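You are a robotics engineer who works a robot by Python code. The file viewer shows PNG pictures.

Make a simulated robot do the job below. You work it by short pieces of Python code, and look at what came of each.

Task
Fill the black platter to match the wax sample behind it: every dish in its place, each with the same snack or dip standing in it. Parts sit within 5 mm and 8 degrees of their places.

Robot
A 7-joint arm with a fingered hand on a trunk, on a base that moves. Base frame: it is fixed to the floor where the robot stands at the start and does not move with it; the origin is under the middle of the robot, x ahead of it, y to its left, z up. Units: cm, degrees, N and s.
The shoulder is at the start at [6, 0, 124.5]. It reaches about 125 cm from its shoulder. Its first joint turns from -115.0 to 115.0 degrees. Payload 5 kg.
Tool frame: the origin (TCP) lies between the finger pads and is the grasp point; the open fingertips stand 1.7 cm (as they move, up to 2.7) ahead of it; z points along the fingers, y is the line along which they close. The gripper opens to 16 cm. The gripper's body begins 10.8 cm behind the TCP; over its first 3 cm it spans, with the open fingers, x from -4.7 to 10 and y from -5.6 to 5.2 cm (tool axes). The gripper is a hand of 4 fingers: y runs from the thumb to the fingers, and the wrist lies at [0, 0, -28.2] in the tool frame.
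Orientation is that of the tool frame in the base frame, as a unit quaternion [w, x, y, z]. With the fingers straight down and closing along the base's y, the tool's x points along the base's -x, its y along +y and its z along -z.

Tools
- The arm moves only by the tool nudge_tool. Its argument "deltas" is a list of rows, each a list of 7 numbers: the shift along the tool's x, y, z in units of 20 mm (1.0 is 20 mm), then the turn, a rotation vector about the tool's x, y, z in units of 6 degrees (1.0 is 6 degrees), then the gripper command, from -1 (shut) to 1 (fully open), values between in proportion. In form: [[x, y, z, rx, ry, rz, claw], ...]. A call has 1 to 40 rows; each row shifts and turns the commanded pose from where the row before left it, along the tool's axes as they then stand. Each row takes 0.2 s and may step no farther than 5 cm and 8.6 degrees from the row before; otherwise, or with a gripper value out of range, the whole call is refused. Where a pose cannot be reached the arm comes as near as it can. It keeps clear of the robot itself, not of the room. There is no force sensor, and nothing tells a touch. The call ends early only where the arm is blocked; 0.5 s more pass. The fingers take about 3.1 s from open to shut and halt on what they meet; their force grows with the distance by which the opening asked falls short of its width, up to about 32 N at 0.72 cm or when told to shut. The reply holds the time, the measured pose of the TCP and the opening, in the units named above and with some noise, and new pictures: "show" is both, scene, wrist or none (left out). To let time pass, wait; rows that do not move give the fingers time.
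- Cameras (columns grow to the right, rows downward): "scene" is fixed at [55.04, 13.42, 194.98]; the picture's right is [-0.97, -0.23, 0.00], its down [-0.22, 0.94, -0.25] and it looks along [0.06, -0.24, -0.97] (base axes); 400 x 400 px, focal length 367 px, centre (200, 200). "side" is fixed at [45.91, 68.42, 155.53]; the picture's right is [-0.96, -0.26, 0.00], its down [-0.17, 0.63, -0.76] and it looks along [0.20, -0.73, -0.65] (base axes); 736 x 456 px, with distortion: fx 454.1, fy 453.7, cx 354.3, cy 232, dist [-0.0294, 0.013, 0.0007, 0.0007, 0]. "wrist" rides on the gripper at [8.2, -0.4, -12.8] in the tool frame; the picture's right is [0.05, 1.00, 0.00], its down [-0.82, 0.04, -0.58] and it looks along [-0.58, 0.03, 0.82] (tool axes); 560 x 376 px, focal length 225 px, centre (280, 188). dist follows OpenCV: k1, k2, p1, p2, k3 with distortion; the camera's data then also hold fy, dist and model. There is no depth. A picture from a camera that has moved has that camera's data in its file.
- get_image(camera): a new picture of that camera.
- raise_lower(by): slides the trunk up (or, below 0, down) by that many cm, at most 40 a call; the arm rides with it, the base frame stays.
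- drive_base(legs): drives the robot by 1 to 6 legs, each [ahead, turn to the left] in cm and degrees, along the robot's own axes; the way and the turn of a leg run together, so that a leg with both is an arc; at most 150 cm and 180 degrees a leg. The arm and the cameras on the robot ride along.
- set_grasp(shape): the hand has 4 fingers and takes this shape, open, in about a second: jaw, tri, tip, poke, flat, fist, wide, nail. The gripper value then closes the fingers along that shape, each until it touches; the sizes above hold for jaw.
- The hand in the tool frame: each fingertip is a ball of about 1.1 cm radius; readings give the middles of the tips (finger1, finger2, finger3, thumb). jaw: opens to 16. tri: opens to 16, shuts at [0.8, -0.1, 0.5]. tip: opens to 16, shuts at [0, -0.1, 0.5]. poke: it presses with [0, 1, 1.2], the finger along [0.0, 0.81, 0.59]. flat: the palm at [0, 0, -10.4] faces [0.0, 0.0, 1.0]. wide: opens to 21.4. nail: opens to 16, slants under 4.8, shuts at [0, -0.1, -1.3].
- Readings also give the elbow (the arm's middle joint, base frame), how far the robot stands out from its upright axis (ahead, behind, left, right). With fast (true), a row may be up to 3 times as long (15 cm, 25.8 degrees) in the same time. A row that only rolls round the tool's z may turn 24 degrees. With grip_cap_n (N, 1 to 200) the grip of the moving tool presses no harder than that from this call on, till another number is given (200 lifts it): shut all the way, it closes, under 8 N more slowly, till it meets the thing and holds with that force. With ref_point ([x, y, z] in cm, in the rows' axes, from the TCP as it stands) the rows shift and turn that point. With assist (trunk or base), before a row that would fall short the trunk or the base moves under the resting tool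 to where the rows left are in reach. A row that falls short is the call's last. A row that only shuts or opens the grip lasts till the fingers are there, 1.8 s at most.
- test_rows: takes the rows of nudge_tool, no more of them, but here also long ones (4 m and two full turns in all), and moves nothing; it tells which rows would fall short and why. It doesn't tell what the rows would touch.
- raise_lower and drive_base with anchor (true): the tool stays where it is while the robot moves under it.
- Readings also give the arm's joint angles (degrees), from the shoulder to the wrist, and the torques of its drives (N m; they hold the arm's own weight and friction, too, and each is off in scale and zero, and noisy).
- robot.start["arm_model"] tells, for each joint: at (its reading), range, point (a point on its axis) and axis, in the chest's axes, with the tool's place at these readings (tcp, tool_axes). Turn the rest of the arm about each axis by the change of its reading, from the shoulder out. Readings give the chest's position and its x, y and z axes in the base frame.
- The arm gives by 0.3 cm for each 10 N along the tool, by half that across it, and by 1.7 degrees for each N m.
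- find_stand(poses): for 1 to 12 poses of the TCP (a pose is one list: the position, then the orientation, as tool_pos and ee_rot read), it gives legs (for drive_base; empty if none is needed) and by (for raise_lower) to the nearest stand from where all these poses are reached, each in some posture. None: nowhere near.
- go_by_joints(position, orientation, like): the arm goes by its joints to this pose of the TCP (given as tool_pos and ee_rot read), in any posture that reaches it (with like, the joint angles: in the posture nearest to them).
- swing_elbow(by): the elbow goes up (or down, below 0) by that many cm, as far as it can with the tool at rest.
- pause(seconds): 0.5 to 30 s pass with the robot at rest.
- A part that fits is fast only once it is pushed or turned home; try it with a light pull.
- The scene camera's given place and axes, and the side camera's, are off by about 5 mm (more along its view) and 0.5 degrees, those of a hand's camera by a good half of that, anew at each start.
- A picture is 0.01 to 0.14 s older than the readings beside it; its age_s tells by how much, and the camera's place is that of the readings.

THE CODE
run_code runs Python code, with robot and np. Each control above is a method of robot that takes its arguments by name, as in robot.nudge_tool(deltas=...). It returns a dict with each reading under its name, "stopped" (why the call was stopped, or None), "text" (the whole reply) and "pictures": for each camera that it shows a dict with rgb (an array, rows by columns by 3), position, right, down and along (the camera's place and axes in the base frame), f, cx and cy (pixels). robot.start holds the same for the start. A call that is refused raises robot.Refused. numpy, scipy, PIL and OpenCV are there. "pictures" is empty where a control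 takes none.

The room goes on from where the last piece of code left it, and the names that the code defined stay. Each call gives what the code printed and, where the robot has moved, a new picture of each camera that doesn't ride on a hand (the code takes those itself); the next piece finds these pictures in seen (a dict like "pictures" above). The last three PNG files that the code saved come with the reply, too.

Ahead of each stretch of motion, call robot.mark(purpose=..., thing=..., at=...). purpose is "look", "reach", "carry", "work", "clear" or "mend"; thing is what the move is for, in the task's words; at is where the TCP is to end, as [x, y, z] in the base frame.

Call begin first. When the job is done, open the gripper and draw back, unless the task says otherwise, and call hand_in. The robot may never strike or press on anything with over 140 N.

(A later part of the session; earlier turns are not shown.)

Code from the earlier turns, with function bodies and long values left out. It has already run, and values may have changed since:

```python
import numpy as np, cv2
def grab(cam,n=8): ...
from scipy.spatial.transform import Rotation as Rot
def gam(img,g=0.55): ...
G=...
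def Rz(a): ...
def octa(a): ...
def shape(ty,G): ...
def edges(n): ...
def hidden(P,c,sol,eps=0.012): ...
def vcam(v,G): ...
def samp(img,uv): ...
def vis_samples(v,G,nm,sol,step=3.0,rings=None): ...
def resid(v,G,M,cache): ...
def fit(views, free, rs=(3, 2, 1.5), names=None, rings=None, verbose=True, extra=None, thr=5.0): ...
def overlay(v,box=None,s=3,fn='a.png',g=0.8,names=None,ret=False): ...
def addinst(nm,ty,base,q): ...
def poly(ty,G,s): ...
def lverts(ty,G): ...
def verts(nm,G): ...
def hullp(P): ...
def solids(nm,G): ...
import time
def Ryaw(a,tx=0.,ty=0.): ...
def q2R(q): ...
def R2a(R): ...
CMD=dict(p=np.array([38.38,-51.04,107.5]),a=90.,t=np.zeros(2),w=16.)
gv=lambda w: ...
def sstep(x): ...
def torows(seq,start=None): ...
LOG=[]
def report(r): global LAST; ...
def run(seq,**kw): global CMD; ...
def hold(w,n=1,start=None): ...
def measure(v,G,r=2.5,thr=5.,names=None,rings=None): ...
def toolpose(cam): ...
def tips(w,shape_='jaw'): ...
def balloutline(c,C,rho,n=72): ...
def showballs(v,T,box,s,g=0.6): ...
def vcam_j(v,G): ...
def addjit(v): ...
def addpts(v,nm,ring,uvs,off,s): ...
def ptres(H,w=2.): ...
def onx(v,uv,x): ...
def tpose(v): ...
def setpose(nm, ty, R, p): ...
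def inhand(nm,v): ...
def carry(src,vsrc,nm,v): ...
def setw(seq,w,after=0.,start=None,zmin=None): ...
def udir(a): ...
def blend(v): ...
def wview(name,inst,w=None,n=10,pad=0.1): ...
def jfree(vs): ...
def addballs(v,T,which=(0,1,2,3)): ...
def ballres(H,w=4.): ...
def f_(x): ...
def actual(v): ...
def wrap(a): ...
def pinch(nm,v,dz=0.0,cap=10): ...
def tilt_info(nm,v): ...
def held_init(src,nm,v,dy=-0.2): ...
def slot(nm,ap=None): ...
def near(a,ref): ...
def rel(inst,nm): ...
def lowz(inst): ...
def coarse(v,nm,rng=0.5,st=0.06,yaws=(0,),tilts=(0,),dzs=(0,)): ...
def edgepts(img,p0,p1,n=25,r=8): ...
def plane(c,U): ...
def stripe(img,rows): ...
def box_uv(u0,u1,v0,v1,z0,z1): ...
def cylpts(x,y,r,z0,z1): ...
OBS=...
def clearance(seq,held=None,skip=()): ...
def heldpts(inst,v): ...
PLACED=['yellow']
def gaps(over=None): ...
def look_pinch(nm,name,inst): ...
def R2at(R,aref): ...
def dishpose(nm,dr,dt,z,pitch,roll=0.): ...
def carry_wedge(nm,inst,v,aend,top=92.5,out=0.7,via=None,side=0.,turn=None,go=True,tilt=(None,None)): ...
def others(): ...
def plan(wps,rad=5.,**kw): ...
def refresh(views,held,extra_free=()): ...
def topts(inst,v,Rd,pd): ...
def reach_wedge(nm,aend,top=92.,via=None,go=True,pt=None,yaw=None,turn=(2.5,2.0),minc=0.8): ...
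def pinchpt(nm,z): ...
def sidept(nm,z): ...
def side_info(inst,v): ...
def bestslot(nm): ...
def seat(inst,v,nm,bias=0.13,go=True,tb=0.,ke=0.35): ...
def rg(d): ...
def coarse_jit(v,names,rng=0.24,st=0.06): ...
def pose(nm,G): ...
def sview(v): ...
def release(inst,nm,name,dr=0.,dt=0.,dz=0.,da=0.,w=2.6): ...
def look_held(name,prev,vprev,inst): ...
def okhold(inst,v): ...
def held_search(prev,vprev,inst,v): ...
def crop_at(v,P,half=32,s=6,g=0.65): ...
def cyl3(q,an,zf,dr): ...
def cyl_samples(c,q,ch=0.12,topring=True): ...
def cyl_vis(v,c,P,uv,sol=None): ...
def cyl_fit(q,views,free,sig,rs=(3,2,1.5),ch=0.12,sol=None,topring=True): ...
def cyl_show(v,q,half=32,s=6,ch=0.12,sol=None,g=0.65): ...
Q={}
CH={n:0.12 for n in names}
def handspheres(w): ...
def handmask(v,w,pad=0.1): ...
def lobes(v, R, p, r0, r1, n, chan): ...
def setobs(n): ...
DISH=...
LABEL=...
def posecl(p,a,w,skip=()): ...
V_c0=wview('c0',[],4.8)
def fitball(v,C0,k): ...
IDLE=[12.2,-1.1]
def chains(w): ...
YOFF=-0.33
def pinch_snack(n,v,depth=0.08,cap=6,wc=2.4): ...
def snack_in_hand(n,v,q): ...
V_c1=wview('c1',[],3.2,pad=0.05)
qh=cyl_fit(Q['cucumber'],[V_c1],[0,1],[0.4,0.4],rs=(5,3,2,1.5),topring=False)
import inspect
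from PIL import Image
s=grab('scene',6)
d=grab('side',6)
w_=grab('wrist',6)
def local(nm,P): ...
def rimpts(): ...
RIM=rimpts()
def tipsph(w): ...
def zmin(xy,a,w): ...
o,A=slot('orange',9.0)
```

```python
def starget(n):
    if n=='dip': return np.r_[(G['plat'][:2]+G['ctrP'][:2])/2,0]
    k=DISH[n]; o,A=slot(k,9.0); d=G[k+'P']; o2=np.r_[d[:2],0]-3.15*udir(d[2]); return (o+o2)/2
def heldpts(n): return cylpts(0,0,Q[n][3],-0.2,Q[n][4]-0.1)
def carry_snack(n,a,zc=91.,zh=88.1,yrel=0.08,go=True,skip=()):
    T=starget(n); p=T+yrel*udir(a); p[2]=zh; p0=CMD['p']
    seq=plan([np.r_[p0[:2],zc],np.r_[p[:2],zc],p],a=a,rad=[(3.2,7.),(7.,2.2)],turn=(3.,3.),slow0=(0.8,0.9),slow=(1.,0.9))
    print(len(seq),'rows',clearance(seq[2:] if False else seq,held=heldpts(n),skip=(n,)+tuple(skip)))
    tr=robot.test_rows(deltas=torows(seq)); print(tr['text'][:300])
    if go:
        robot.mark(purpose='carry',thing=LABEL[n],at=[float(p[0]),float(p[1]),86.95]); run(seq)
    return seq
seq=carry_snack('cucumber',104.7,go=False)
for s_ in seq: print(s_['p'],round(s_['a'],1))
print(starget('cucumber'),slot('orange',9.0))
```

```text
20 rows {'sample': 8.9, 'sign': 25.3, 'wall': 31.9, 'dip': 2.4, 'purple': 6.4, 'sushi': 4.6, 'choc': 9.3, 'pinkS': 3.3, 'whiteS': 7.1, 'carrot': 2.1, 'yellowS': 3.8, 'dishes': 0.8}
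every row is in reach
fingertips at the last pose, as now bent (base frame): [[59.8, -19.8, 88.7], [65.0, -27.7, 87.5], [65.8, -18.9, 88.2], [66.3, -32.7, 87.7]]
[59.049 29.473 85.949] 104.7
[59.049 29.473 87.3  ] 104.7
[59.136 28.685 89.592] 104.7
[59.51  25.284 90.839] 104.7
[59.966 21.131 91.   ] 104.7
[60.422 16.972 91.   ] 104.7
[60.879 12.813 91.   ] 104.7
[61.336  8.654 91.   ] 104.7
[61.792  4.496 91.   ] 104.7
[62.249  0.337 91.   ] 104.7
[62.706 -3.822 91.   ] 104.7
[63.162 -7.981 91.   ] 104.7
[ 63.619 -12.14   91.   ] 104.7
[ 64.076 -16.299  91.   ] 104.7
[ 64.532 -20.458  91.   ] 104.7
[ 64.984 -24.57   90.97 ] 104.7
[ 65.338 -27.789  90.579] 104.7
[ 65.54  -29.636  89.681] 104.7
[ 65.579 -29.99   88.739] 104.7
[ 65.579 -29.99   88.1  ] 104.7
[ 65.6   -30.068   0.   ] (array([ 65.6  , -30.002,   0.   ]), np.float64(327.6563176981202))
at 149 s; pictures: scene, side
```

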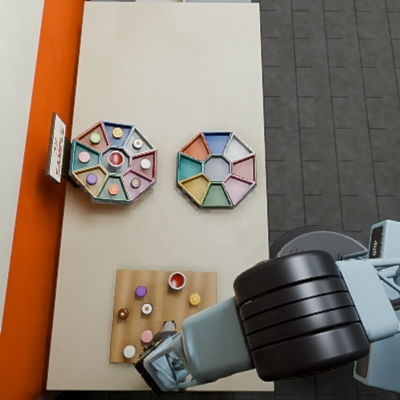

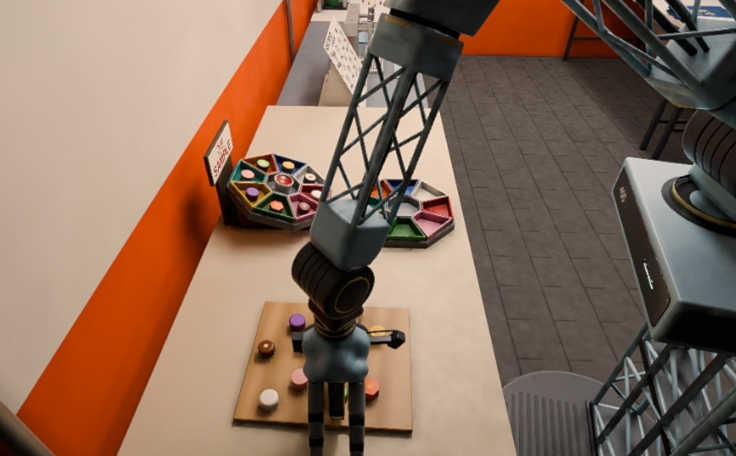

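```python
seq=carry_snack('cucumber',104.7)
OBS.pop('cucumber',None)
v=wview('c2',others(),2.86); V_c2=v
# mask also the held snack
def addmask(v,n):
    c=vcam(v,G); Rt,pt=tpose(v); P=pt+cylpts(0,0,Q[n][3]+0.25,-0.5,Q[n][4]+0.1)@Rt.T
    m=v['mask'].astype(np.uint8); cv2.fillConvexPoly(m,cv2.convexHull(c.proj(P).astype(np.int32)),1); v['mask']=m>0
addmask(v,'cucumber')
coarse_jit(v,others()); fit([v],jfree([v]),names=others()); print(G[v['jit']], actual(v))
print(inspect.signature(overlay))
Image.fromarray(cv2.resize(np.clip(v['cam'].img,0,255).astype(np.uint8),None,fx=2,fy=2,interpolation=cv2.INTER_CUBIC)).save('c.png')
```

```text
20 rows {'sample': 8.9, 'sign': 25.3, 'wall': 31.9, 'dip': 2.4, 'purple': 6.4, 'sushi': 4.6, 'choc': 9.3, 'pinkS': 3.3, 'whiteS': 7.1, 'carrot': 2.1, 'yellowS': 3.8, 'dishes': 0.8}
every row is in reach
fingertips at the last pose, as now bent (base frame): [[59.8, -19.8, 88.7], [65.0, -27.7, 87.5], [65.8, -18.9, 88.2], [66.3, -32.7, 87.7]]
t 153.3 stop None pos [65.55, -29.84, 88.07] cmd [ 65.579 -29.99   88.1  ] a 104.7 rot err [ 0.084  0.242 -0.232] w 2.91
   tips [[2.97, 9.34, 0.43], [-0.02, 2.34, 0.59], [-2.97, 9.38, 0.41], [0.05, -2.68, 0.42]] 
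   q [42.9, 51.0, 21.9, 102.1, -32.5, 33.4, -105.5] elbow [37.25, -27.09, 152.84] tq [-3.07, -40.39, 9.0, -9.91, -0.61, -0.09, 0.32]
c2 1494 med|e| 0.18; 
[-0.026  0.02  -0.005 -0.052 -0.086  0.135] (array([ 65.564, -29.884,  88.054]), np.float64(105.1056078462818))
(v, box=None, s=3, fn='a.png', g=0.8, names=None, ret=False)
at 153 s; pictures: scene, side, c.png
```

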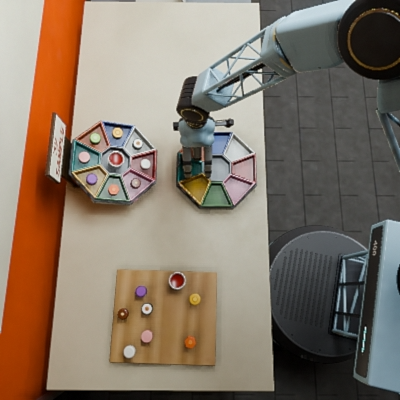

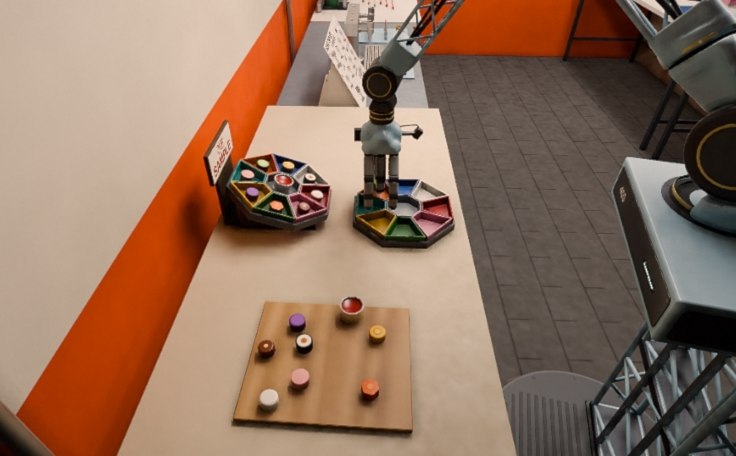

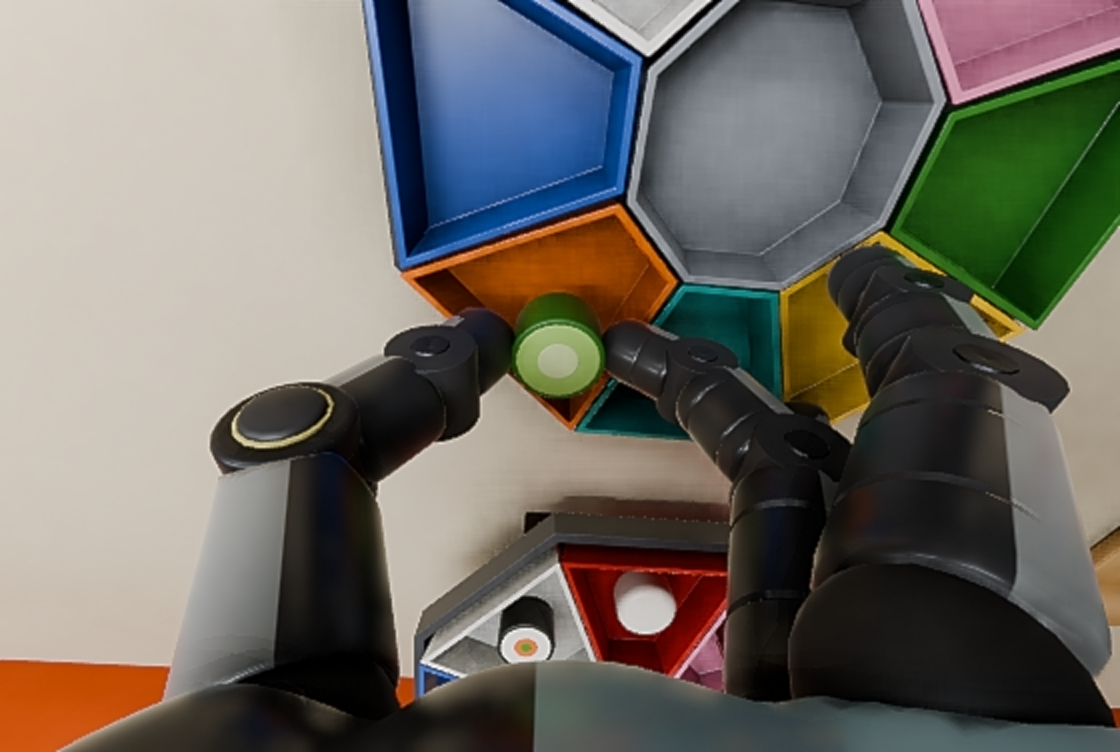

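```python
r=robot.get_image(camera='wrist'); print(r.get('fingertips'),r.get('time_s'))
def inhand(n,v,zt=-0.18,show=True):
    Rt,pt=tpose(v); q=Q[n].copy() if isinstance(Q[n],np.ndarray) else np.array(Q[n],float); top=pt+Rt@[0,0,zt]; q[:3]=top-[0,0,q[4]]; q[5:]=0
    m=v.get('mask'); v['mask']=handmask(v,2.86,pad=-0.05)
    q=cyl_fit(q,[v],[0,1,2,5,6],[0.4,0.4,0.15,4,4],ch=CH[n],sol=[]); im=cyl_show(v,q,ch=CH[n],sol=[]); v['mask']=m
    if show: Image.fromarray(im).save('a.png')
    print('snack',q,'in hand',snack_in_hand(n,v,q)); return q
qh=inhand('cucumber',V_c2)
print(starget('cucumber'))
def tips_z(xy,a,tips):
    out=[]
    for t_,rho in zip(tips,(1.1,1.1,1.1,1.2)):
        C=np.r_[xy,0]+Ryaw(a)@t_; dd=np.linalg.norm(C[:2]-RIM[:,:2],axis=1); out.append(np.where(dd<rho,RIM[:,2]+np.sqrt(np.maximum(rho**2-dd**2,0))-C[2],0).max())
    return np.round(out,2)
print(tips_z(starget('cucumber')[:2],104.7,np.array(LAST['fingertips'])))
for w in (2.86,3.3,3.6,4.0): print(w,zmin(starget('cucumber')[:2],104.7,w))
```

```text
None None
snack [ 65.743 -29.956  85.954   1.6     2.     -7.082   0.393] in hand (array([-0.233,  0.119,  0.114]), array([-1.898,  6.501]))
[ 65.6   -30.068   0.   ]
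[86.93 86.63 86.88 86.47]
2.86 (np.float64(86.63293083090659), np.float64(86.39507479361782))
3.3 (np.float64(86.84415868827035), np.float64(86.6024098135465))
3.6 (np.float64(86.93847195158125), np.float64(86.7002461679888))
4.0 (np.float64(87.02276077475997), np.float64(86.79717142024526))
at 153 s; pictures: a.png
```

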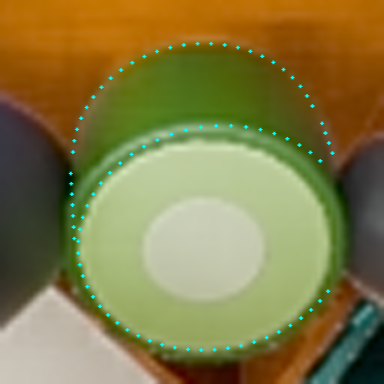

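```python
def set_snack(n,v,off=(0.,0.),z=86.97,yrel=0.08,wo=3.6,wait=1):
    pt,a=actual(v); T=starget(n); R=Ryaw(a); tgt=T+yrel*udir(a)-R@[off[0],off[1],0]; tgt[2]=z; e=pt-CMD['p']; p=tgt-0.8*e
    print('target',tgt,'err',e)
    seq=plan([p],vmax=0.8,slow=(0.5,0.45)); seq+=hold(CMD['w'],wait,seq[-1]); seq+=hold(wo,1,seq[-1]); return run(seq)
set_snack('cucumber',V_c2,off=(0.005,-0.012))
v=wview('c3',others(),3.6); V_c3=v; addmask(v,'cucumber')
coarse_jit(v,others()); fit([v],jfree([v]),names=others()); print(G[v['jit']], actual(v))
Image.fromarray(cv2.resize(np.clip(v['cam'].img,0,255).astype(np.uint8),None,fx=2,fy=2,interpolation=cv2.INTER_CUBIC)).save('c.png')
```

```text
target [ 65.58  -29.978  86.97 ] err [-0.016  0.106 -0.046]
t 155.4 stop None pos [65.66, -30.11, 86.92] cmd [ 65.593 -30.063  87.007] a 104.7 rot err [ 0.084  0.242 -0.118] w 3.62
   tips [[3.01, 9.76, 0.28], [0.07, 2.66, 0.59], [-2.97, 9.78, 0.19], [-0.03, -2.99, 0.41]] 
   q [42.6, 52.0, 21.4, 101.7, -32.9, 32.8, -105.3] elbow [37.89, -27.07, 152.19] tq [-2.39, -40.79, 9.07, -10.43, -0.55, -0.27, 0.05]
c3 1435 med|e| 0.23; 
[ 0.035  0.064 -0.048 -0.018 -0.088  0.064] (array([ 65.625, -30.007,  86.986]), np.float64(105.0519076497921))
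at 155 s; pictures: scene, side, c.png
```

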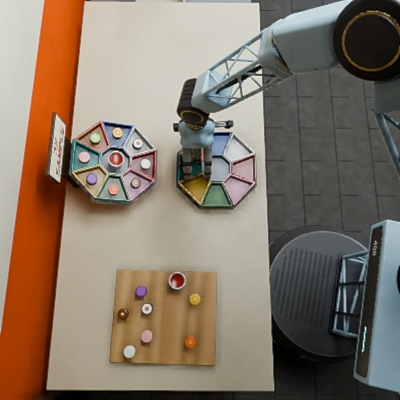

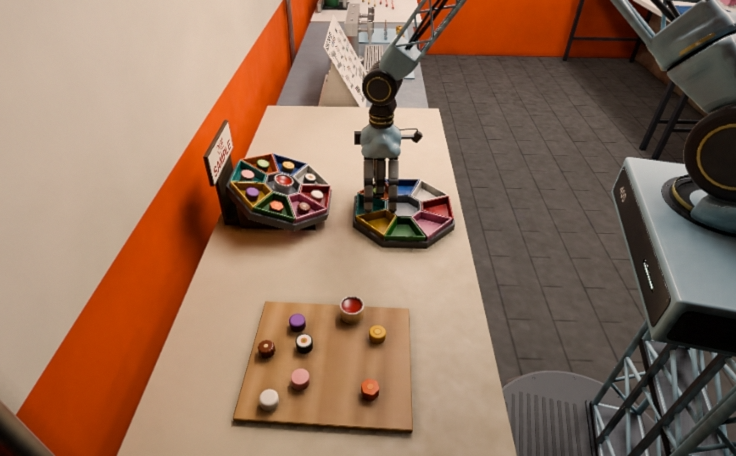

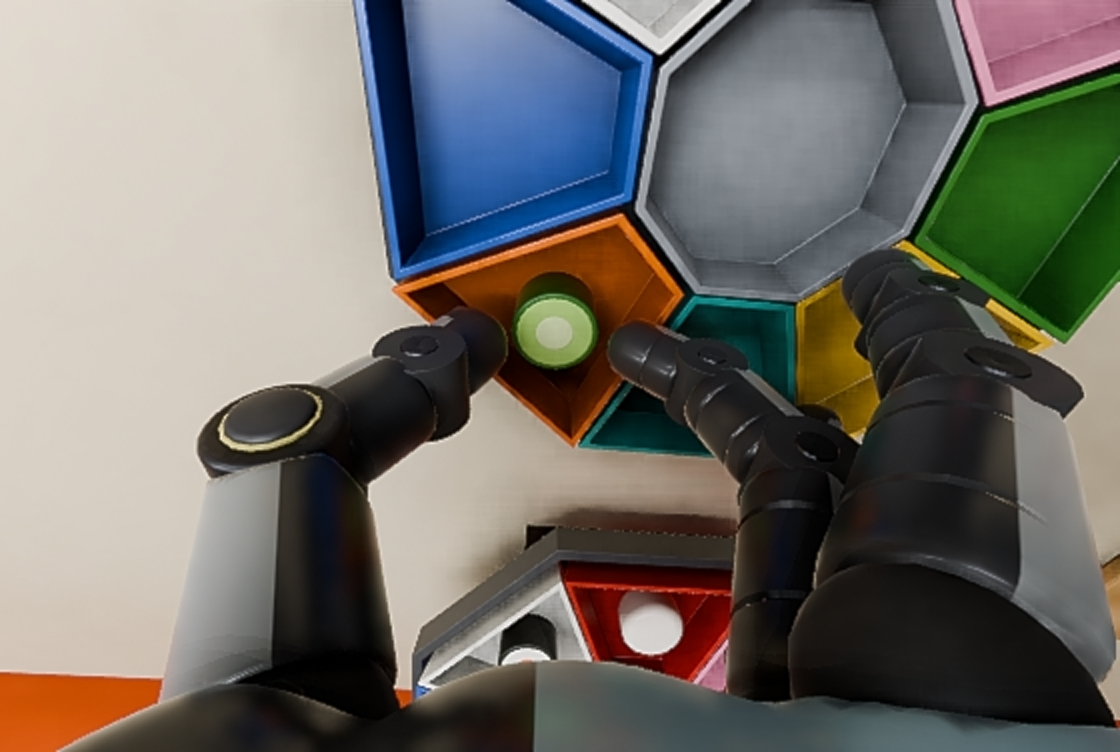

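```python
def landed(n,v,w=3.6,show=True,topring=False):
    T=starget(n); q=np.array([T[0],T[1],83.30,Q[n][3],Q[n][4],0,0]); m=v.get('mask'); v['mask']=handmask(v,w,pad=-0.05)
    sol=sum([solids(k,G) for k in others()],[])
    q=cyl_fit(q,[v],[0,1],[0.5,0.5],rs=(4,3,2,1.5),ch=CH[n],sol=sol,topring=topring); im=cyl_show(v,q,ch=CH[n],sol=sol); v['mask']=m
    if show: Image.fromarray(im).save('a.png')
    pt,a=actual(v); d=np.r_[q[:2]-T[:2],0]; print(n,'landed',q[:2],'vs target',d[:2],'in tool axes rel. TCP',(Ryaw(a).T@np.r_[q[:2]-pt[:2],0])[:2])
    if n!='dip':
        A=slot(DISH[n])[1]; e=np.r_[q[:2]-G['plat'][:2],0]; print('   radial %.2f tangential %.2f'%(e@udir(A),e@udir(A+90)))
    return q
Q['cucumber']=landed('cucumber',V_c3); setobs('cucumber')
IDLE=[9.6,0.35]
for n in ['yellowS','whiteS','sushi','choc','carrot','purple','pinkS','dip']:
    q=Q[n]; print(n,[(a,posecl(np.r_[q[:2],q[2]+q[4]+0.1]+0.15*udir(a),a,4.8 if n!='dip' else 6.2,skip=(n,))) for a in range(-150,151,15)])
```

```text
cucumber landed [ 65.678 -30.131] vs target [ 0.078 -0.063] in tool axes rel. TCP [-0.019 -0.133]
   radial 9.13 tangential -0.07
yellowS [(-150, (2.5, 'dip')), (-135, (3.6, 'dip')), (-120, (4.0, 'carrot')), (-105, (3.3, 'carrot')), (-90, (1.8, 'dip')), (-75, (0.1, 'dip')), (-60, (-1.0, 'dip')), (-45, (-1.2, 'dip')), (-30, (-1.0, 'dip')), (-15, (-1.3, 'dip')), (0, (-0.6, 'dip')), (15, (0.6, 'dip')), (30, (1.6, 'sushi')), (45, (1.0, 'sushi')), (60, (1.0, 'carrot')), (75, (-1.1, 'carrot')), (90, (-0.3, 'carrot')), (105, (-0.5, 'carrot')), (120, (-0.9, 'carrot')), (135, (-0.9, 'dip')), (150, (-0.9, 'dip'))]
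whiteS [(-150, (-0.1, 'pinkS')), (-135, (-0.3, 'pinkS')), (-120, (-0.4, 'sushi')), (-105, (-0.1, 'pinkS')), (-90, (-1.2, 'choc')), (-75, (-1.4, 'choc')), (-60, (-0.4, 'choc')), (-45, (-1.4, 'choc')), (-30, (0.0, 'choc')), (-15, (2.0, 'choc')), (0, (1.8, 'pinkS')), (15, (0.6, 'pinkS')), (30, (-0.2, 'pinkS')), (45, (-0.7, 'pinkS')), (60, (-0.7, 'pinkS')), (75, (-0.2, 'pinkS')), (90, (0.5, 'pinkS')), (105, (1.6, 'pinkS')), (120, (2.0, 'choc')), (135, (2.5, 'choc')), (150, (2.9, 'choc'))]
sushi [(-150, (-1.4, 'dip')), (-135, (-1.4, 'dip')), (-120, (-0.8, 'dip')), (-105, (-1.9, 'dip')), (-90, (0.1, 'purple')), (-75, (-0.7, 'purple')), (-60, (-0.8, 'purple')), (-45, (-0.8, 'purple')), (-30, (-0.5, 'purple')), (-15, (0.4, 'purple')), (0, (-0.1, 'choc')), (15, (-0.0, 'choc')), (30, (-0.1, 'choc')), (45, (-0.2, 'choc')), (60, (-0.4, 'whiteS')), (75, (-0.1, 'pinkS')), (90, (-0.6, 'pinkS')), (105, (-0.9, 'purple')), (120, (-1.5, 'purple')), (135, (-1.4, 'purple')), (150, (-0.8, 'purple'))]
choc [(-150, (-0.1, 'sushi')), (-135, (-0.7, 'purple')), (-120, (-0.3, 'purple')), (-105, (-0.7, 'purple')), (-90, (-0.7, 'purple')), (-75, (0.6, 'purple')), (-60, (2.0, 'whiteS')), (-45, (1.6, 'pinkS')), (-30, (1.5, 'pinkS')), (-15, (1.3, 'sushi')), (0, (0.5, 'sushi')), (15, (-0.2, 'sushi')), (30, (-0.2, 'sushi')), (45, (0.2, 'sushi')), (60, (0.5, 'purple')), (75, (0.5, 'purple')), (90, (-1.2, 'whiteS')), (105, (-1.4, 'whiteS')), (120, (-0.4, 'whiteS')), (135, (-1.4, 'pinkS')), (150, (-0.5, 'pinkS'))]
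carrot [(-150, (3.7, 'pinkS')), (-135, (3.0, 'yellowS')), (-120, (1.0, 'yellowS')), (-105, (-1.1, 'yellowS')), (-90, (-0.3, 'yellowS')), (-75, (-0.5, 'yellowS')), (-60, (-0.9, 'yellowS')), (-45, (1.2, 'yellowS')), (-30, (1.3, 'pinkS')), (-15, (-0.6, 'pinkS')), (0, (0.2, 'pinkS')), (15, (-0.2, 'pinkS')), (30, (-0.3, 'pinkS')), (45, (1.7, 'pinkS')), (60, (3.9, 'pinkS')), (75, (3.3, 'yellowS')), (90, (2.8, 'yellowS')), (105, (2.7, 'yellowS')), (120, (3.5, 'yellowS')), (135, (4.3, 'yellowS')), (150, (4.3, 'pinkS'))]
purple [(-150, (-0.5, 'dip')), (-135, (-2.6, 'dip')), (-120, (-0.8, 'dip')), (-105, (0.5, 'choc')), (-90, (-0.2, 'sushi')), (-75, (-0.9, 'sushi')), (-60, (-1.5, 'sushi')), (-45, (-1.4, 'sushi')), (-30, (-0.8, 'sushi')), (-15, (0.2, 'sushi')), (0, (1.2, 'sushi')), (15, (1.4, 'choc')), (30, (0.1, 'choc')), (45, (-0.7, 'choc')), (60, (-0.3, 'choc')), (75, (-0.7, 'choc')), (90, (-0.7, 'choc')), (105, (-0.7, 'sushi')), (120, (-0.8, 'sushi')), (135, (-0.8, 'sushi')), (150, (-0.5, 'sushi'))]
pinkS [(-150, (-0.3, 'carrot')), (-135, (-0.7, 'whiteS')), (-120, (-0.7, 'whiteS')), (-105, (-0.2, 'whiteS')), (-90, (-0.6, 'sushi')), (-75, (0.1, 'purple')), (-60, (-0.6, 'sushi')), (-45, (-1.4, 'choc')), (-30, (-0.5, 'choc')), (-15, (-1.4, 'choc')), (0, (-0.9, 'choc')), (15, (0.8, 'choc')), (30, (-0.1, 'whiteS')), (45, (-0.3, 'whiteS')), (60, (-0.3, 'whiteS')), (75, (-0.1, 'whiteS')), (90, (0.3, 'sushi')), (105, (0.0, 'sushi')), (120, (0.3, 'sushi')), (135, (1.0, 'sushi')), (150, (1.3, 'carrot'))]
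dip [(-150, (2.6, 'purple')), (-135, (3.1, 'purple')), (-120, (3.1, 'sushi')), (-105, (3.3, 'sushi')), (-90, (2.9, 'yellowS')), (-75, (1.7, 'yellowS')), (-60, (0.6, 'yellowS')), (-45, (-0.0, 'yellowS')), (-30, (-0.1, 'yellowS')), (-15, (0.1, 'yellowS')), (0, (0.0, 'purple')), (15, (0.0, 'purple')), (30, (0.0, 'sushi')), (45, (0.0, 'purple')), (60, (0.0, 'sushi')), (75, (0.0, 'sushi')), (90, (0.8, 'sushi')), (105, (1.6, 'yellowS')), (120, (0.6, 'yellowS')), (135, (0.3, 'yellowS')), (150, (0.4, 'yellowS'))]
at 155 s; pictures: a.png
```

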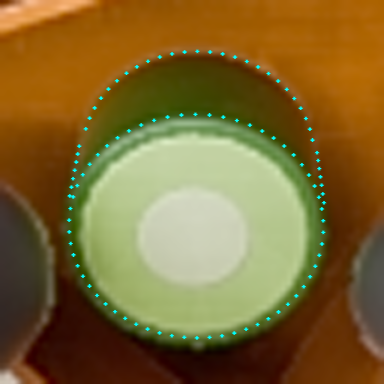

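```python
_chains0=chains
def chains(w):
    I=lambda a,b,c_:np.interp(w,[0,12,16],[a,b,c_]); ch=[]
    ch.append(([[0,w/2+0.87,0.56],[0,I(3.3,7.5,9.0),I(-1.5,-2.3,-2.3)],[0,I(5.2,6.9,7.6),I(-5.3,-6.5,-6.3)],[0,4.2,-11.5]],[1.1,1.4,1.7,1.7]))
    ch.append(([[0,-w/2-np.interp(w,[3.6,4.8],[1.22,1.65]),0.42],[0,I(-2.9,-7.2,-9.0),I(-2,-2.3,-2.3)],[0,I(-5.3,-7.3,-8.2),I(-5.3,-6.4,-6.3)],[0,-4.2,-11.5]],[1.3,1.7,2.1,1.9]))
    for x in(3,-3):
        for idl in ([9.35,0.43],[10.7,-0.03],[12.2,-1.1]): ch.append(([[x,idl[0],idl[1]],[x,idl[0]*0.5+4.9,idl[1]-2.6],[x,8.5,-7.1],[x,4.2,-11.5]],[1.15,1.5,1.7,1.7]))
    return ch
import itertools
names=['yellowS','whiteS','sushi','choc','carrot','purple','pinkS']
AA=np.arange(-150,166,5.)
def pair(n,m,a):
    q=Q[n]; out=9
    for w in ((2.9,4.6) if n!='dip' else (4.2,6.0)):
        Sx=handspheres(w); C=np.r_[q[:2],q[2]+q[4]-0.15]+0.15*udir(a)+Sx[:,:3]@Ryaw(a).T; s=Q[m]
        dr=np.maximum(np.linalg.norm(C[:,:2]-s[:2],axis=1)-s[3],0); dz=np.maximum(C[:,2]-s[2]-s[4],0)
        out=min(out,(np.hypot(dr,dz)-Sx[:,3]).min())
    return out
PC={(n,m):np.array([pair(n,m,a) for a in AA]) for n in names for m in names+['dip'] if m!=n}
PL={n:np.array([min(posecl(np.r_[starget(n)[:2],86.97],a,3.6,skip=[k for k in OBS if k not in('sample','sign','wall')])[0],9) for a in AA]) for n in names}
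ZM={n:np.array([max(zmin(starget(n)[:2],a,3.6)) for a in AA]) for n in names}
best=[]
for perm in itertools.permutations(names):
    cost=np.abs(AA-104.7); back=[]
    for i,n in enumerate(perm):
        cl=np.min([PC[n,m] for m in list(perm[i+1:])+['dip']],axis=0)
        pen=np.where(cl<1.0,1e4,0)+np.maximum(2-cl,0)*25
        if n=='carrot': pen=pen+np.where(np.abs(wrap((AA-27.7)*6)/6)<3,0,1e4)
        M=cost[:,None]+np.abs(AA[:,None]-AA[None]); b1=M.argmin(0); cost=M.min(0)+pen
        D=np.abs(AA[:,None]-AA[None])
        if n=='carrot': D=np.where(np.abs(AA[None]-AA[:,None]-15)<1,15,np.where(np.abs(AA[None]-AA[:,None]+45)<1,45,1e4))
        M=cost[:,None]+D; b2=M.argmin(0); cost=M.min(0)+np.where(PL[n]<2.5,1e4,0)+(ZM[n]-86.8).clip(0)*60; back.append((b1,b2))
    j=cost.argmin(); c_=cost[j]; out=[]
    for (b1,b2),n in zip(back[::-1],perm[::-1]): jp=b2[j]; out.append((n,AA[jp],AA[j])); j=b1[jp]
    best.append((c_,out[::-1]))
best.sort(key=lambda x:x[0])
for c_,o in best[:6]: print(round(c_),[(n,int(a),int(b)) for n,a,b in o])
```

```text
149 [('whiteS', 105, 105), ('choc', 105, 105), ('sushi', 55, 55), ('yellowS', 55, 70), ('carrot', 85, 100), ('pinkS', 100, 100), ('purple', 100, 100)]
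150 [('whiteS', 105, 105), ('choc', 105, 105), ('sushi', 55, 55), ('yellowS', 55, 70), ('pinkS', 70, 85), ('carrot', 85, 100), ('purple', 100, 100)]
153 [('whiteS', 105, 105), ('choc', 105, 105), ('carrot', 90, 45), ('sushi', 45, 55), ('yellowS', 55, 70), ('purple', 70, 80), ('pinkS', 80, 80)]
153 [('whiteS', 105, 105), ('choc', 105, 105), ('carrot', 90, 45), ('sushi', 45, 55), ('yellowS', 55, 70), ('pinkS', 70, 80), ('purple', 80, 80)]
154 [('whiteS', 105, 105), ('choc', 105, 105), ('purple', 65, 65), ('pinkS', 65, 85), ('carrot', 85, 100), ('yellowS', 95, 95), ('sushi', 95, 95)]
154 [('whiteS', 105, 105), ('choc', 105, 105), ('purple', 65, 65), ('pinkS', 65, 85), ('carrot', 85, 100), ('sushi', 95, 95), ('yellowS', 95, 95)]
at 155 s; pictures: none, as the robot has not moved
```

```python
for c_,o in best[:6:2]+best[5:6]:
    rem=names+['dip']; print()
    for n,a,b in o:
        rem=[m for m in rem if m!=n]; j=int(np.argmin(abs(AA-a))); k=int(np.argmin(abs(AA-b)))
        m=min(rem,key=lambda m:PC[n,m][j]); print(n,a,b,'pick cl %.1f'%PC[n,m][j],m,'place cl',PL[n][k],'z %.2f'%ZM[n][k])
for n in names: print(n,' '.join('%d:%.2f'%(a,z) for a,z in zip(AA,ZM[n]) if 30<=a<=150 and a%10==0))
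print('white',' '.join('%d:%.1f'%(a,min(PC['whiteS',m][j] for m in names+['dip'] if m!='whiteS')) for j,a in enumerate(AA) if 80<=a<=165))
print('choc',' '.join('%d:%.1f'%(a,min(PC['choc',m][j] for m in names+['dip'] if m not in('whiteS','choc'))) for j,a in enumerate(AA) if 50<=a<=165))
```

```text
whiteS 105.0 105.0 pick cl 1.9 pinkS place cl 9 z 86.92
choc 105.0 105.0 pick cl 2.3 pinkS place cl 9 z 86.91
sushi 55.0 55.0 pick cl 2.0 purple place cl 9 z 86.93
yellowS 55.0 70.0 pick cl 2.0 carrot place cl 8.6 z 86.87
carrot 85.0 100.0 pick cl 8.8 pinkS place cl 9.0 z 87.06
pinkS 100.0 100.0 pick cl 5.1 purple place cl 6.1 z 86.91
purple 100.0 100.0 pick cl 6.6 dip place cl 9.0 z 86.87

whiteS 105.0 105.0 pick cl 1.9 pinkS place cl 9 z 86.92
choc 105.0 105.0 pick cl 2.3 pinkS place cl 9 z 86.91
carrot 90.0 45.0 pick cl 4.3 yellowS place cl 9.0 z 86.94
sushi 45.0 55.0 pick cl 2.5 purple place cl 9 z 86.93
yellowS 55.0 70.0 pick cl 2.1 pinkS place cl 8.6 z 86.87
purple 70.0 80.0 pick cl 2.7 pinkS place cl 8.8 z 87.04
pinkS 80.0 80.0 pick cl 8.1 dip place cl 2.8 z 86.93

whiteS 105.0 105.0 pick cl 1.9 pinkS place cl 9 z 86.92
choc 105.0 105.0 pick cl 2.3 pinkS place cl 9 z 86.91
purple 65.0 65.0 pick cl 1.8 sushi place cl 6.3 z 87.08
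pinkS 65.0 85.0 pick cl 2.0 sushi place cl 3.7 z 86.93
carrot 85.0 100.0 pick cl 4.4 yellowS place cl 9.0 z 87.06
yellowS 95.0 95.0 pick cl 1.8 dip place cl 9.0 z 86.93
sushi 95.0 95.0 pick cl 4.6 dip place cl 9 z 86.81

whiteS 105.0 105.0 pick cl 1.9 pinkS place cl 9 z 86.92
choc 105.0 105.0 pick cl 2.3 pinkS place cl 9 z 86.91
purple 65.0 65.0 pick cl 1.8 sushi place cl 6.3 z 87.08
pinkS 65.0 85.0 pick cl 2.0 sushi place cl 3.7 z 86.93
carrot 85.0 100.0 pick cl 4.4 yellowS place cl 9.0 z 87.06
sushi 95.0 95.0 pick cl 4.6 dip place cl 9 z 86.81
yellowS 95.0 95.0 pick cl 1.8 dip place cl 9.0 z 86.93
yellowS 30:87.04 40:87.04 50:87.02 60:86.96 70:86.87 80:86.93 90:86.93 100:86.93 110:86.93 120:86.94 130:86.93 140:86.85 150:86.90
whiteS 30:86.94 40:86.92 50:86.82 60:86.95 70:87.01 80:87.02 90:87.01 100:86.96 110:86.93 120:86.94 130:86.94 140:86.93 150:86.90
sushi 30:86.92 40:86.94 50:86.93 60:86.93 70:86.93 80:86.93 90:86.88 100:86.85 110:86.95 120:86.99 130:86.99 140:86.95 150:86.93
choc 30:87.00 40:87.01 50:86.98 60:86.91 70:86.93 80:86.94 90:86.94 100:86.93 110:86.88 120:86.96 130:87.04 140:87.07 150:87.08
carrot 30:86.93 40:86.93 50:86.94 60:86.92 70:86.84 80:86.98 90:87.04 100:87.06 110:87.05 120:87.03 130:86.95 140:86.82 150:86.90
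purple 30:87.00 40:87.06 50:87.08 60:87.08 70:87.07 80:87.04 90:86.95 100:86.87 110:86.92 120:86.93 130:86.93 140:86.92 150:86.95
pinkS 30:87.05 40:86.99 50:86.83 60:86.91 70:86.93 80:86.93 90:86.93 100:86.91 110:86.99 120:87.02 130:87.02 140:86.99 150:86.90
white 80:0.3 85:0.6 90:0.9 95:1.3 100:1.6 105:1.9 110:2.3 115:2.5 120:2.8 125:3.1 130:3.3 135:3.5 140:3.7 145:3.9 150:3.8 155:3.6 160:3.4 165:3.1
choc 50:0.9 55:1.0 60:1.0 65:0.9 70:1.0 75:1.1 80:1.2 85:1.4 90:1.6 95:1.9 100:2.2 105:2.3 110:1.5 115:0.7 120:-0.1 125:-0.9 130:-1.1 135:-1.1 140:-1.1 145:-1.0 150:-0.3 155:-0.2 160:-0.9 165:-1.1
at 155 s; pictures: none, as the robot has not moved
```

```python
YOFF=-0.07
def reach_snack(n,a,prev,w=4.8,zc=90.6,zh=88.2,go=True):
    q=Q[n]; p=np.r_[q[:2],zh]-YOFF*udir(a); p0=CMD['p']
    seq=plan([np.r_[p0[:2],zc],np.r_[p[:2],zc],p],a=a,rad=[(2.6,7.),(7.,2.0)],turn=(2.5,3.),slow0=(0.6,0.9),slow=(0.8,1.0))
    setw(seq,w,after=2.0)
    print(len(seq),'rows',clearance(seq,skip=('dishes',)))
    tr=robot.test_rows(deltas=torows(seq)); print(tr['text'][:60]); assert 'every row is in reach' in tr['text']
    if go:
        k=next(i for i,s_ in enumerate(seq) if s_['p'][2]>p0[2]+1.5)
        robot.mark(purpose='reach',thing=LABEL[n],at=[float(p[0]),float(p[1]),float(q[2]+q[4])]); run(seq)
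    return seq
def board_view(name,n,w=4.8):
    v=wview(name,[],w,pad=0.0); q0=np.array(Q[n],float)
    q=cyl_fit(q0,[v],[0,1],[0.5,0.5],rs=(4,3,2,1.5),ch=CH[n],sol=[],topring=False); print(n,'was',q0[:2],'now',q[:2],'tool',actual(v))
    Image.fromarray(cyl_show(v,q,ch=CH[n],sol=[])).save('a.png')
    Image.fromarray(cv2.resize(np.clip(v['cam'].img,0,255).astype(np.uint8),None,fx=2,fy=2,interpolation=cv2.INTER_CUBIC)).save('c.png')
    return v,q
seq=reach_snack('whiteS',108.,'cucumber')
V_w0,qn=board_view('ws0','whiteS')
```

```text
19 rows {'sample': 5.9, 'sign': 19.1, 'wall': 20.3, 'dip': 2.3, 'purple': 3.6, 'sushi': 3.5, 'choc': 2.8, 'pinkS': 2.2, 'whiteS': 1.2, 'carrot': 5.4, 'yellowS': 4.2, 'cucumber': 0.4}
every row is in reach
fingertips at the last pose, as now be
t 159.5 stop None pos [69.98, 33.49, 88.02] cmd [70.17 33.35 88.2 ] a 108.0 rot err [0.322 0.167 0.168] w 4.98
   tips [[3.07, 12.43, -1.46], [0.05, 3.52, 0.57], [-3.0, 12.38, -1.46], [-0.1, -3.68, 0.43]] 
   q [-13.8, 54.5, 20.1, 92.4, -27.3, 38.2, -59.8] elbow [47.28, 11.81, 150.06] tq [-2.1, -44.58, 8.56, -11.84, -0.68, -0.18, 0.32]
whiteS was [70.191 33.284] now [70.145 33.338] tool (array([69.953, 33.485, 87.989]), np.float64(107.78979874982376))
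at 160 s; pictures: scene, side, a.png, c.png
```

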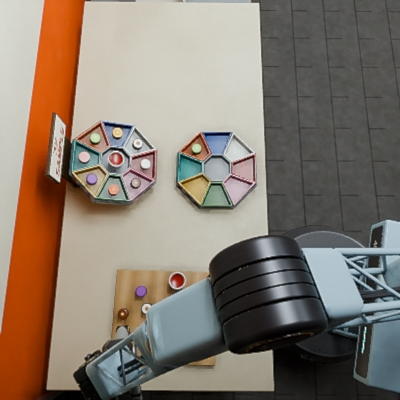

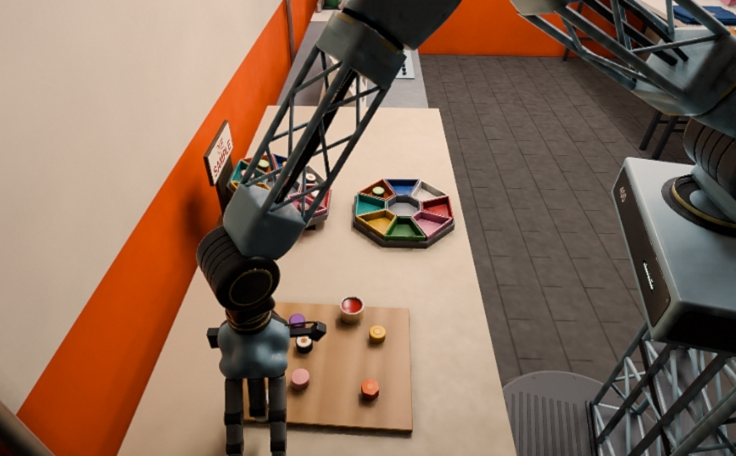

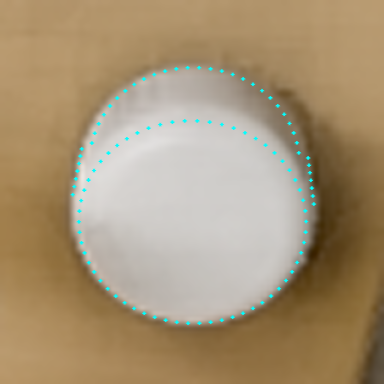

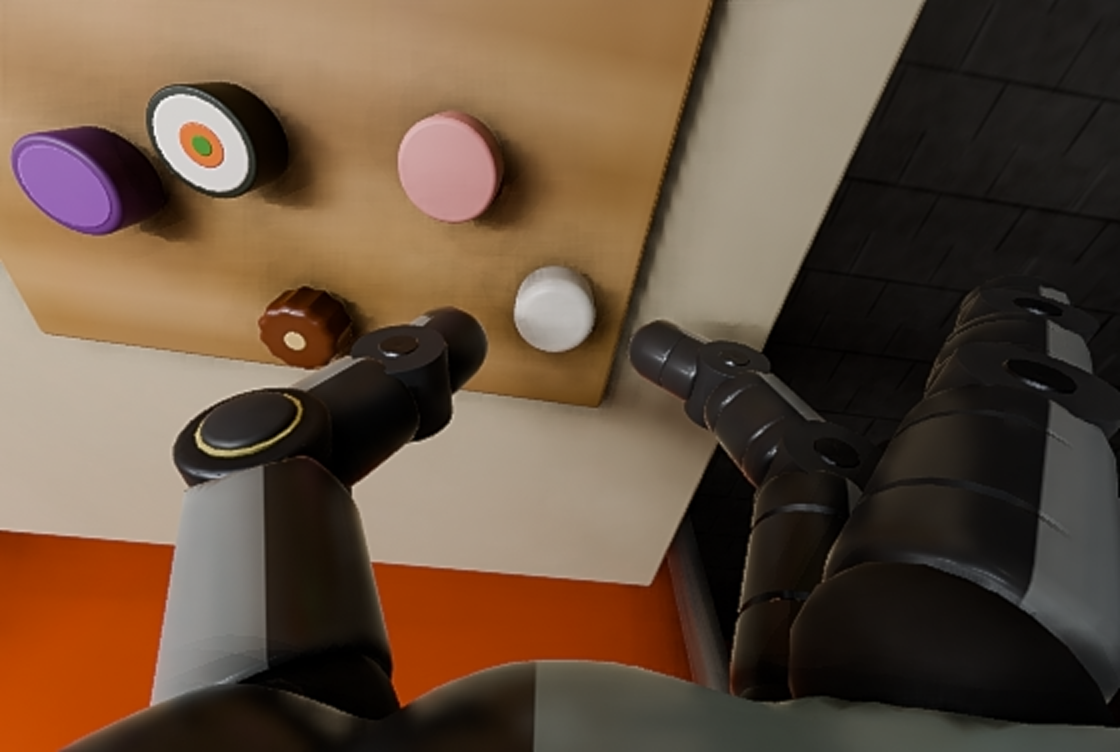

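```python
Q['whiteS']=qn
pinch_snack('whiteS',V_w0,depth=0.2)
def pinched(name,n):
    v=wview(name,[],2.86,pad=-0.05); q=cyl_fit(np.array(Q[n],float),[v],[0,1],[0.5,0.5],rs=(3,2,1.5),ch=CH[n],sol=[],topring=False)
    h=snack_in_hand(n,v,q); print(n,q[:2],'tool',actual(v),'in hand',h)
    Image.fromarray(cyl_show(v,q,ch=CH[n],sol=[])).save('a.png')
    Image.fromarray(cv2.resize(np.clip(v['cam'].img,0,255).astype(np.uint8),None,fx=2,fy=2,interpolation=cv2.INTER_CUBIC)).save('c.png')
    return v,h[0]
V_w1,hw=pinched('ws1','whiteS')
```

```text
target [70.124 33.405 85.06 ] err now [-0.217  0.135 -0.211]
t 162.1 stop None pos [70.25, 33.35, 85.17] cmd [70.298 33.297 85.209] a 108.0 rot err [0.322 0.167 0.168] w 3.05
   tips [[2.93, 11.54, -0.67], [-0.05, 2.33, 0.49], [-3.03, 11.2, -0.42], [0.0, -2.76, 0.38]] 
   q [-14.3, 57.0, 19.1, 91.5, -28.1, 36.4, -59.5] elbow [48.47, 12.15, 148.23] tq [-2.96, -44.09, 9.01, -11.22, -0.56, -0.08, 0.35]
whiteS [70.261 33.168] tool (array([70.204, 33.299, 85.128]), np.float64(107.85228528455234)) in hand (array([-0.014, -0.143, -0.132]), array([ 0.089, -0.274]))
at 162 s; pictures: scene, side, a.png, c.png
```

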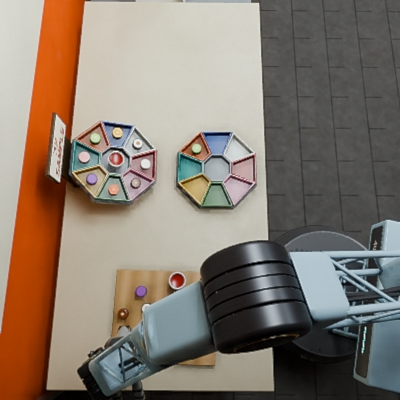

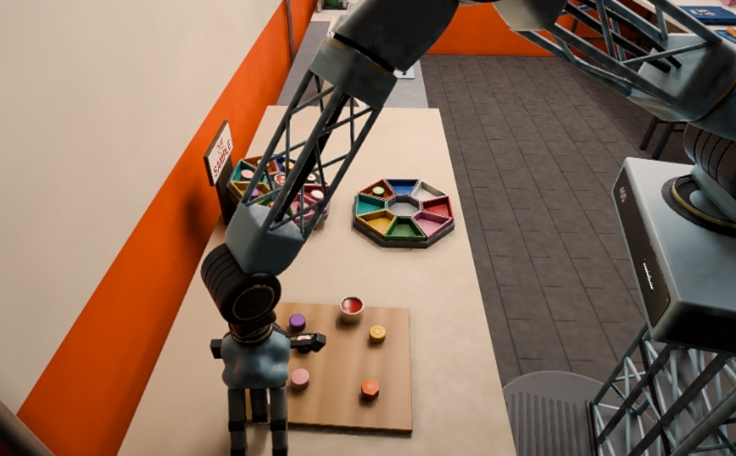

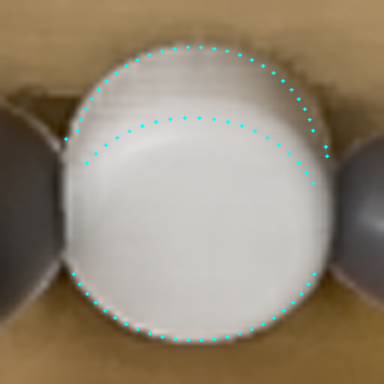

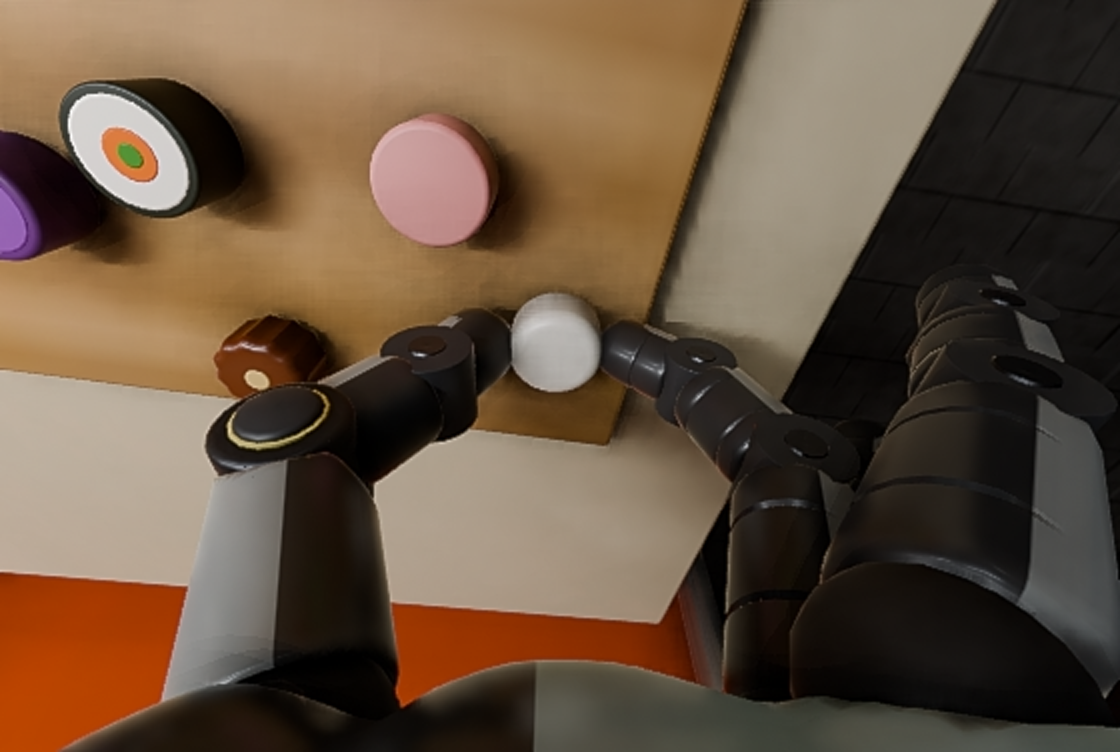

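```python
def plat_view(name,n,w=2.86):
    v=wview(name,others(),w); addmask(v,n)
    c=vcam(v,G); m=v['mask'].astype(np.uint8)
    for k in DONE: q=Q[k]; cv2.fillConvexPoly(m,cv2.convexHull(np.clip(c.proj(cylpts(q[0],q[1],q[3]+0.2,q[2],q[2]+q[4]+0.1)),-2000,2000).astype(np.int32)),1)
    v['mask']=m>0
    coarse_jit(v,others()); fit([v],jfree([v]),names=others()); print('jit',G[v['jit']],'tool',actual(v))
    Image.fromarray(cv2.resize(np.clip(v['cam'].img,0,255).astype(np.uint8),None,fx=2,fy=2,interpolation=cv2.INTER_CUBIC)).save('c.png')
    return v
def pair_show(v0,v1,fn='a.png'):
    ims=[cv2.resize(np.clip(v['cam'].img[135:215,238:318],0,255).astype(np.uint8),None,fx=5,fy=5,interpolation=cv2.INTER_CUBIC) for v in (v0,v1)]
    for im in ims:
        for k in range(0,400,50): im[k,::4]=(0,255,255); im[::4,k]=(0,255,255)
    Image.fromarray(np.hstack(ims)).save(fn)
DONE=['cucumber']
seq=carry_snack('whiteS',108.,zh=87.9,yrel=0.13); OBS.pop('whiteS')
V_w2=plat_view('ws2','whiteS'); pair_show(V_w1,V_w2)
print(tips_z(starget('whiteS')[:2],108,np.array(LAST['fingertips'])),zmin(starget('whiteS')[:2]+0.13*udir(108)[:2],108,3.6))
```

```text
21 rows {'sample': 16.6, 'sign': 23.1, 'wall': 20.1, 'dip': 2.4, 'purple': 3.8, 'sushi': 3.8, 'choc': 2.4, 'pinkS': 1.9, 'carrot': 4.2, 'yellowS': 4.1, 'dishes': 0.6, 'cucumber': 9.3}
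every row is in reach
fingertips at the last pose, as now bent (base frame): [[42.7, -17.1, 88.6], [48.4, -24.9, 87.4], [48.5, -15.5, 88.4], [50.0, -29.7, 87.5]]
t 166.9 stop None pos [49.16, -27.12, 88.19] cmd [ 49.103 -27.046  87.9  ] a 108.0 rot err [0.077 0.244 0.168] w 3.0
   tips [[3.01, 9.77, 0.44], [0.04, 2.29, 0.59], [-3.01, 9.39, 0.55], [0.0, -2.76, 0.38]] 
   q [46.9, 41.6, 17.3, 125.6, -40.2, 18.2, -102.9] elbow [31.54, -25.52, 158.63] tq [-2.87, -33.12, 6.93, -6.99, -0.67, -0.27, 0.39]
ws2 1273 med|e| 0.14; 
jit [-0.037 -0.049  0.067 -0.066  0.03   0.032] tool (array([ 49.133, -27.143,  88.066]), np.float64(107.96497396936417))
[ 0.   86.27 87.02 86.89] (np.float64(86.94022319740155), np.float64(86.90551441998264))
at 167 s; pictures: scene, side, c.png, a.png
```

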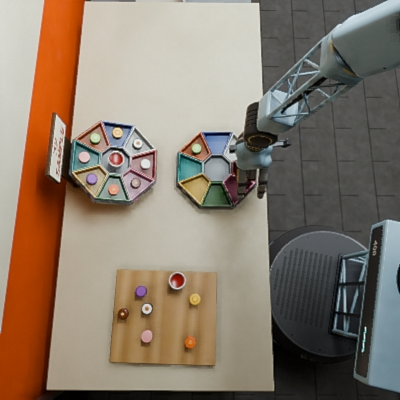

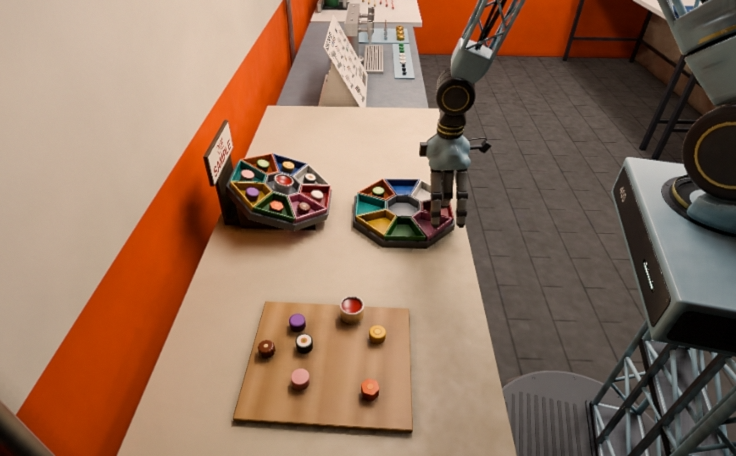

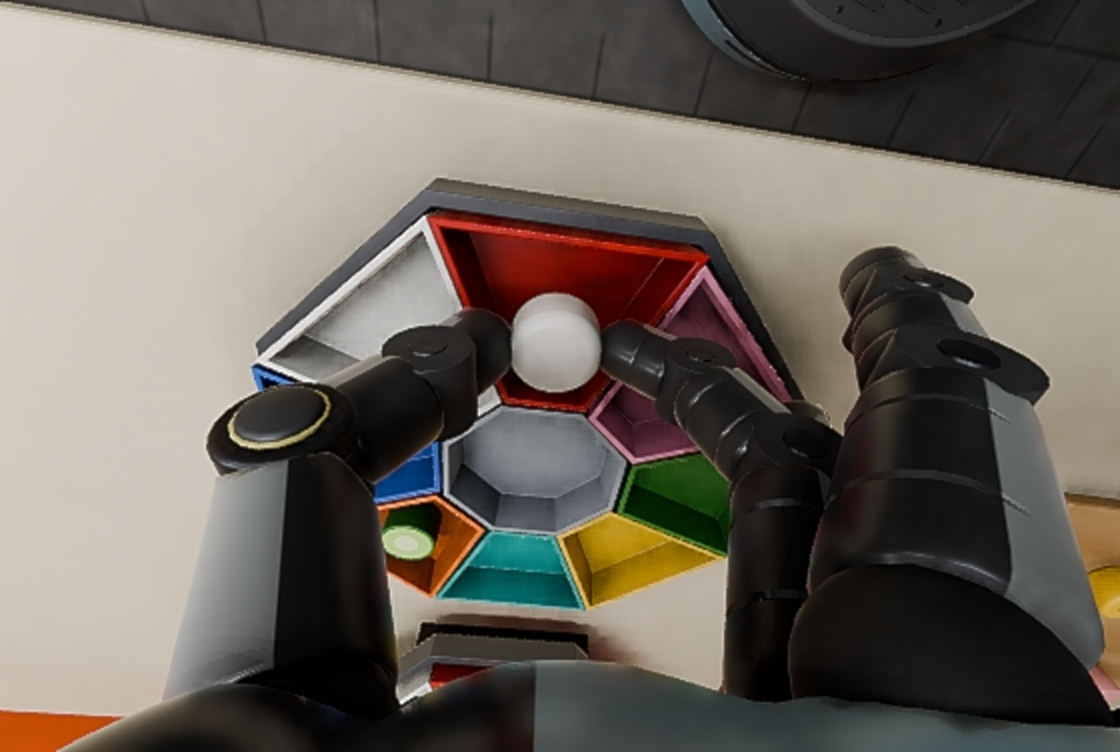

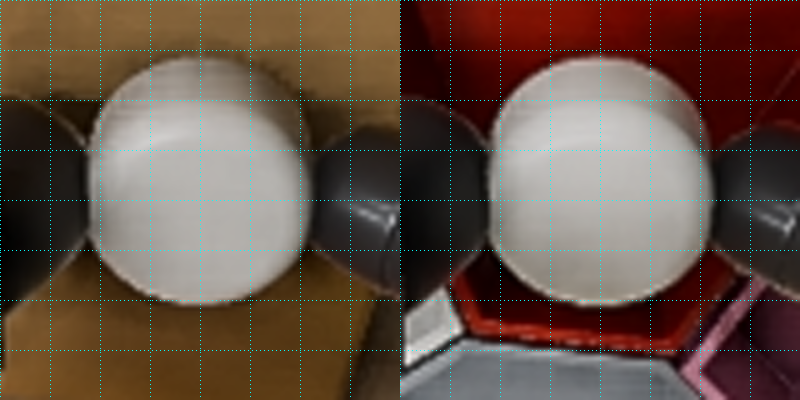

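```python
set_snack('whiteS',V_w2,off=(hw[0],0),z=87.02,yrel=0.14)
V_w3=plat_view('ws3','whiteS',3.6); qw=landed('whiteS',V_w3)
```

```text
target [ 49.087 -27.041  87.02 ] err [ 0.03  -0.097  0.166]
t 168.7 stop None pos [49.06, -26.93, 86.83] cmd [ 49.063 -26.963  86.887] a 108.0 rot err [0.059 0.357 0.168] w 3.61
   tips [[3.01, 9.77, 0.44], [-0.02, 2.53, 0.52], [-3.01, 9.39, 0.34], [0.09, -2.89, 0.28]] 
   q [45.7, 42.8, 15.9, 125.5, -41.0, 16.9, -102.0] elbow [32.56, -25.55, 158.58] tq [-2.96, -33.55, 5.7, -6.24, -0.65, -0.22, 0.29]
ws3 1288 med|e| 0.16; 
jit [ 0.029 -0.028 -0.102  0.067 -0.031  0.056] tool (array([ 49.031, -26.973,  86.872]), np.float64(107.86986512569952))
whiteS landed [ 49.138 -27.319] vs target [-0.005 -0.15 ] in tool axes rel. TCP [ 0.004 -0.363]
   radial 9.11 tangential 0.14
at 169 s; pictures: scene, side, c.png, a.png
```

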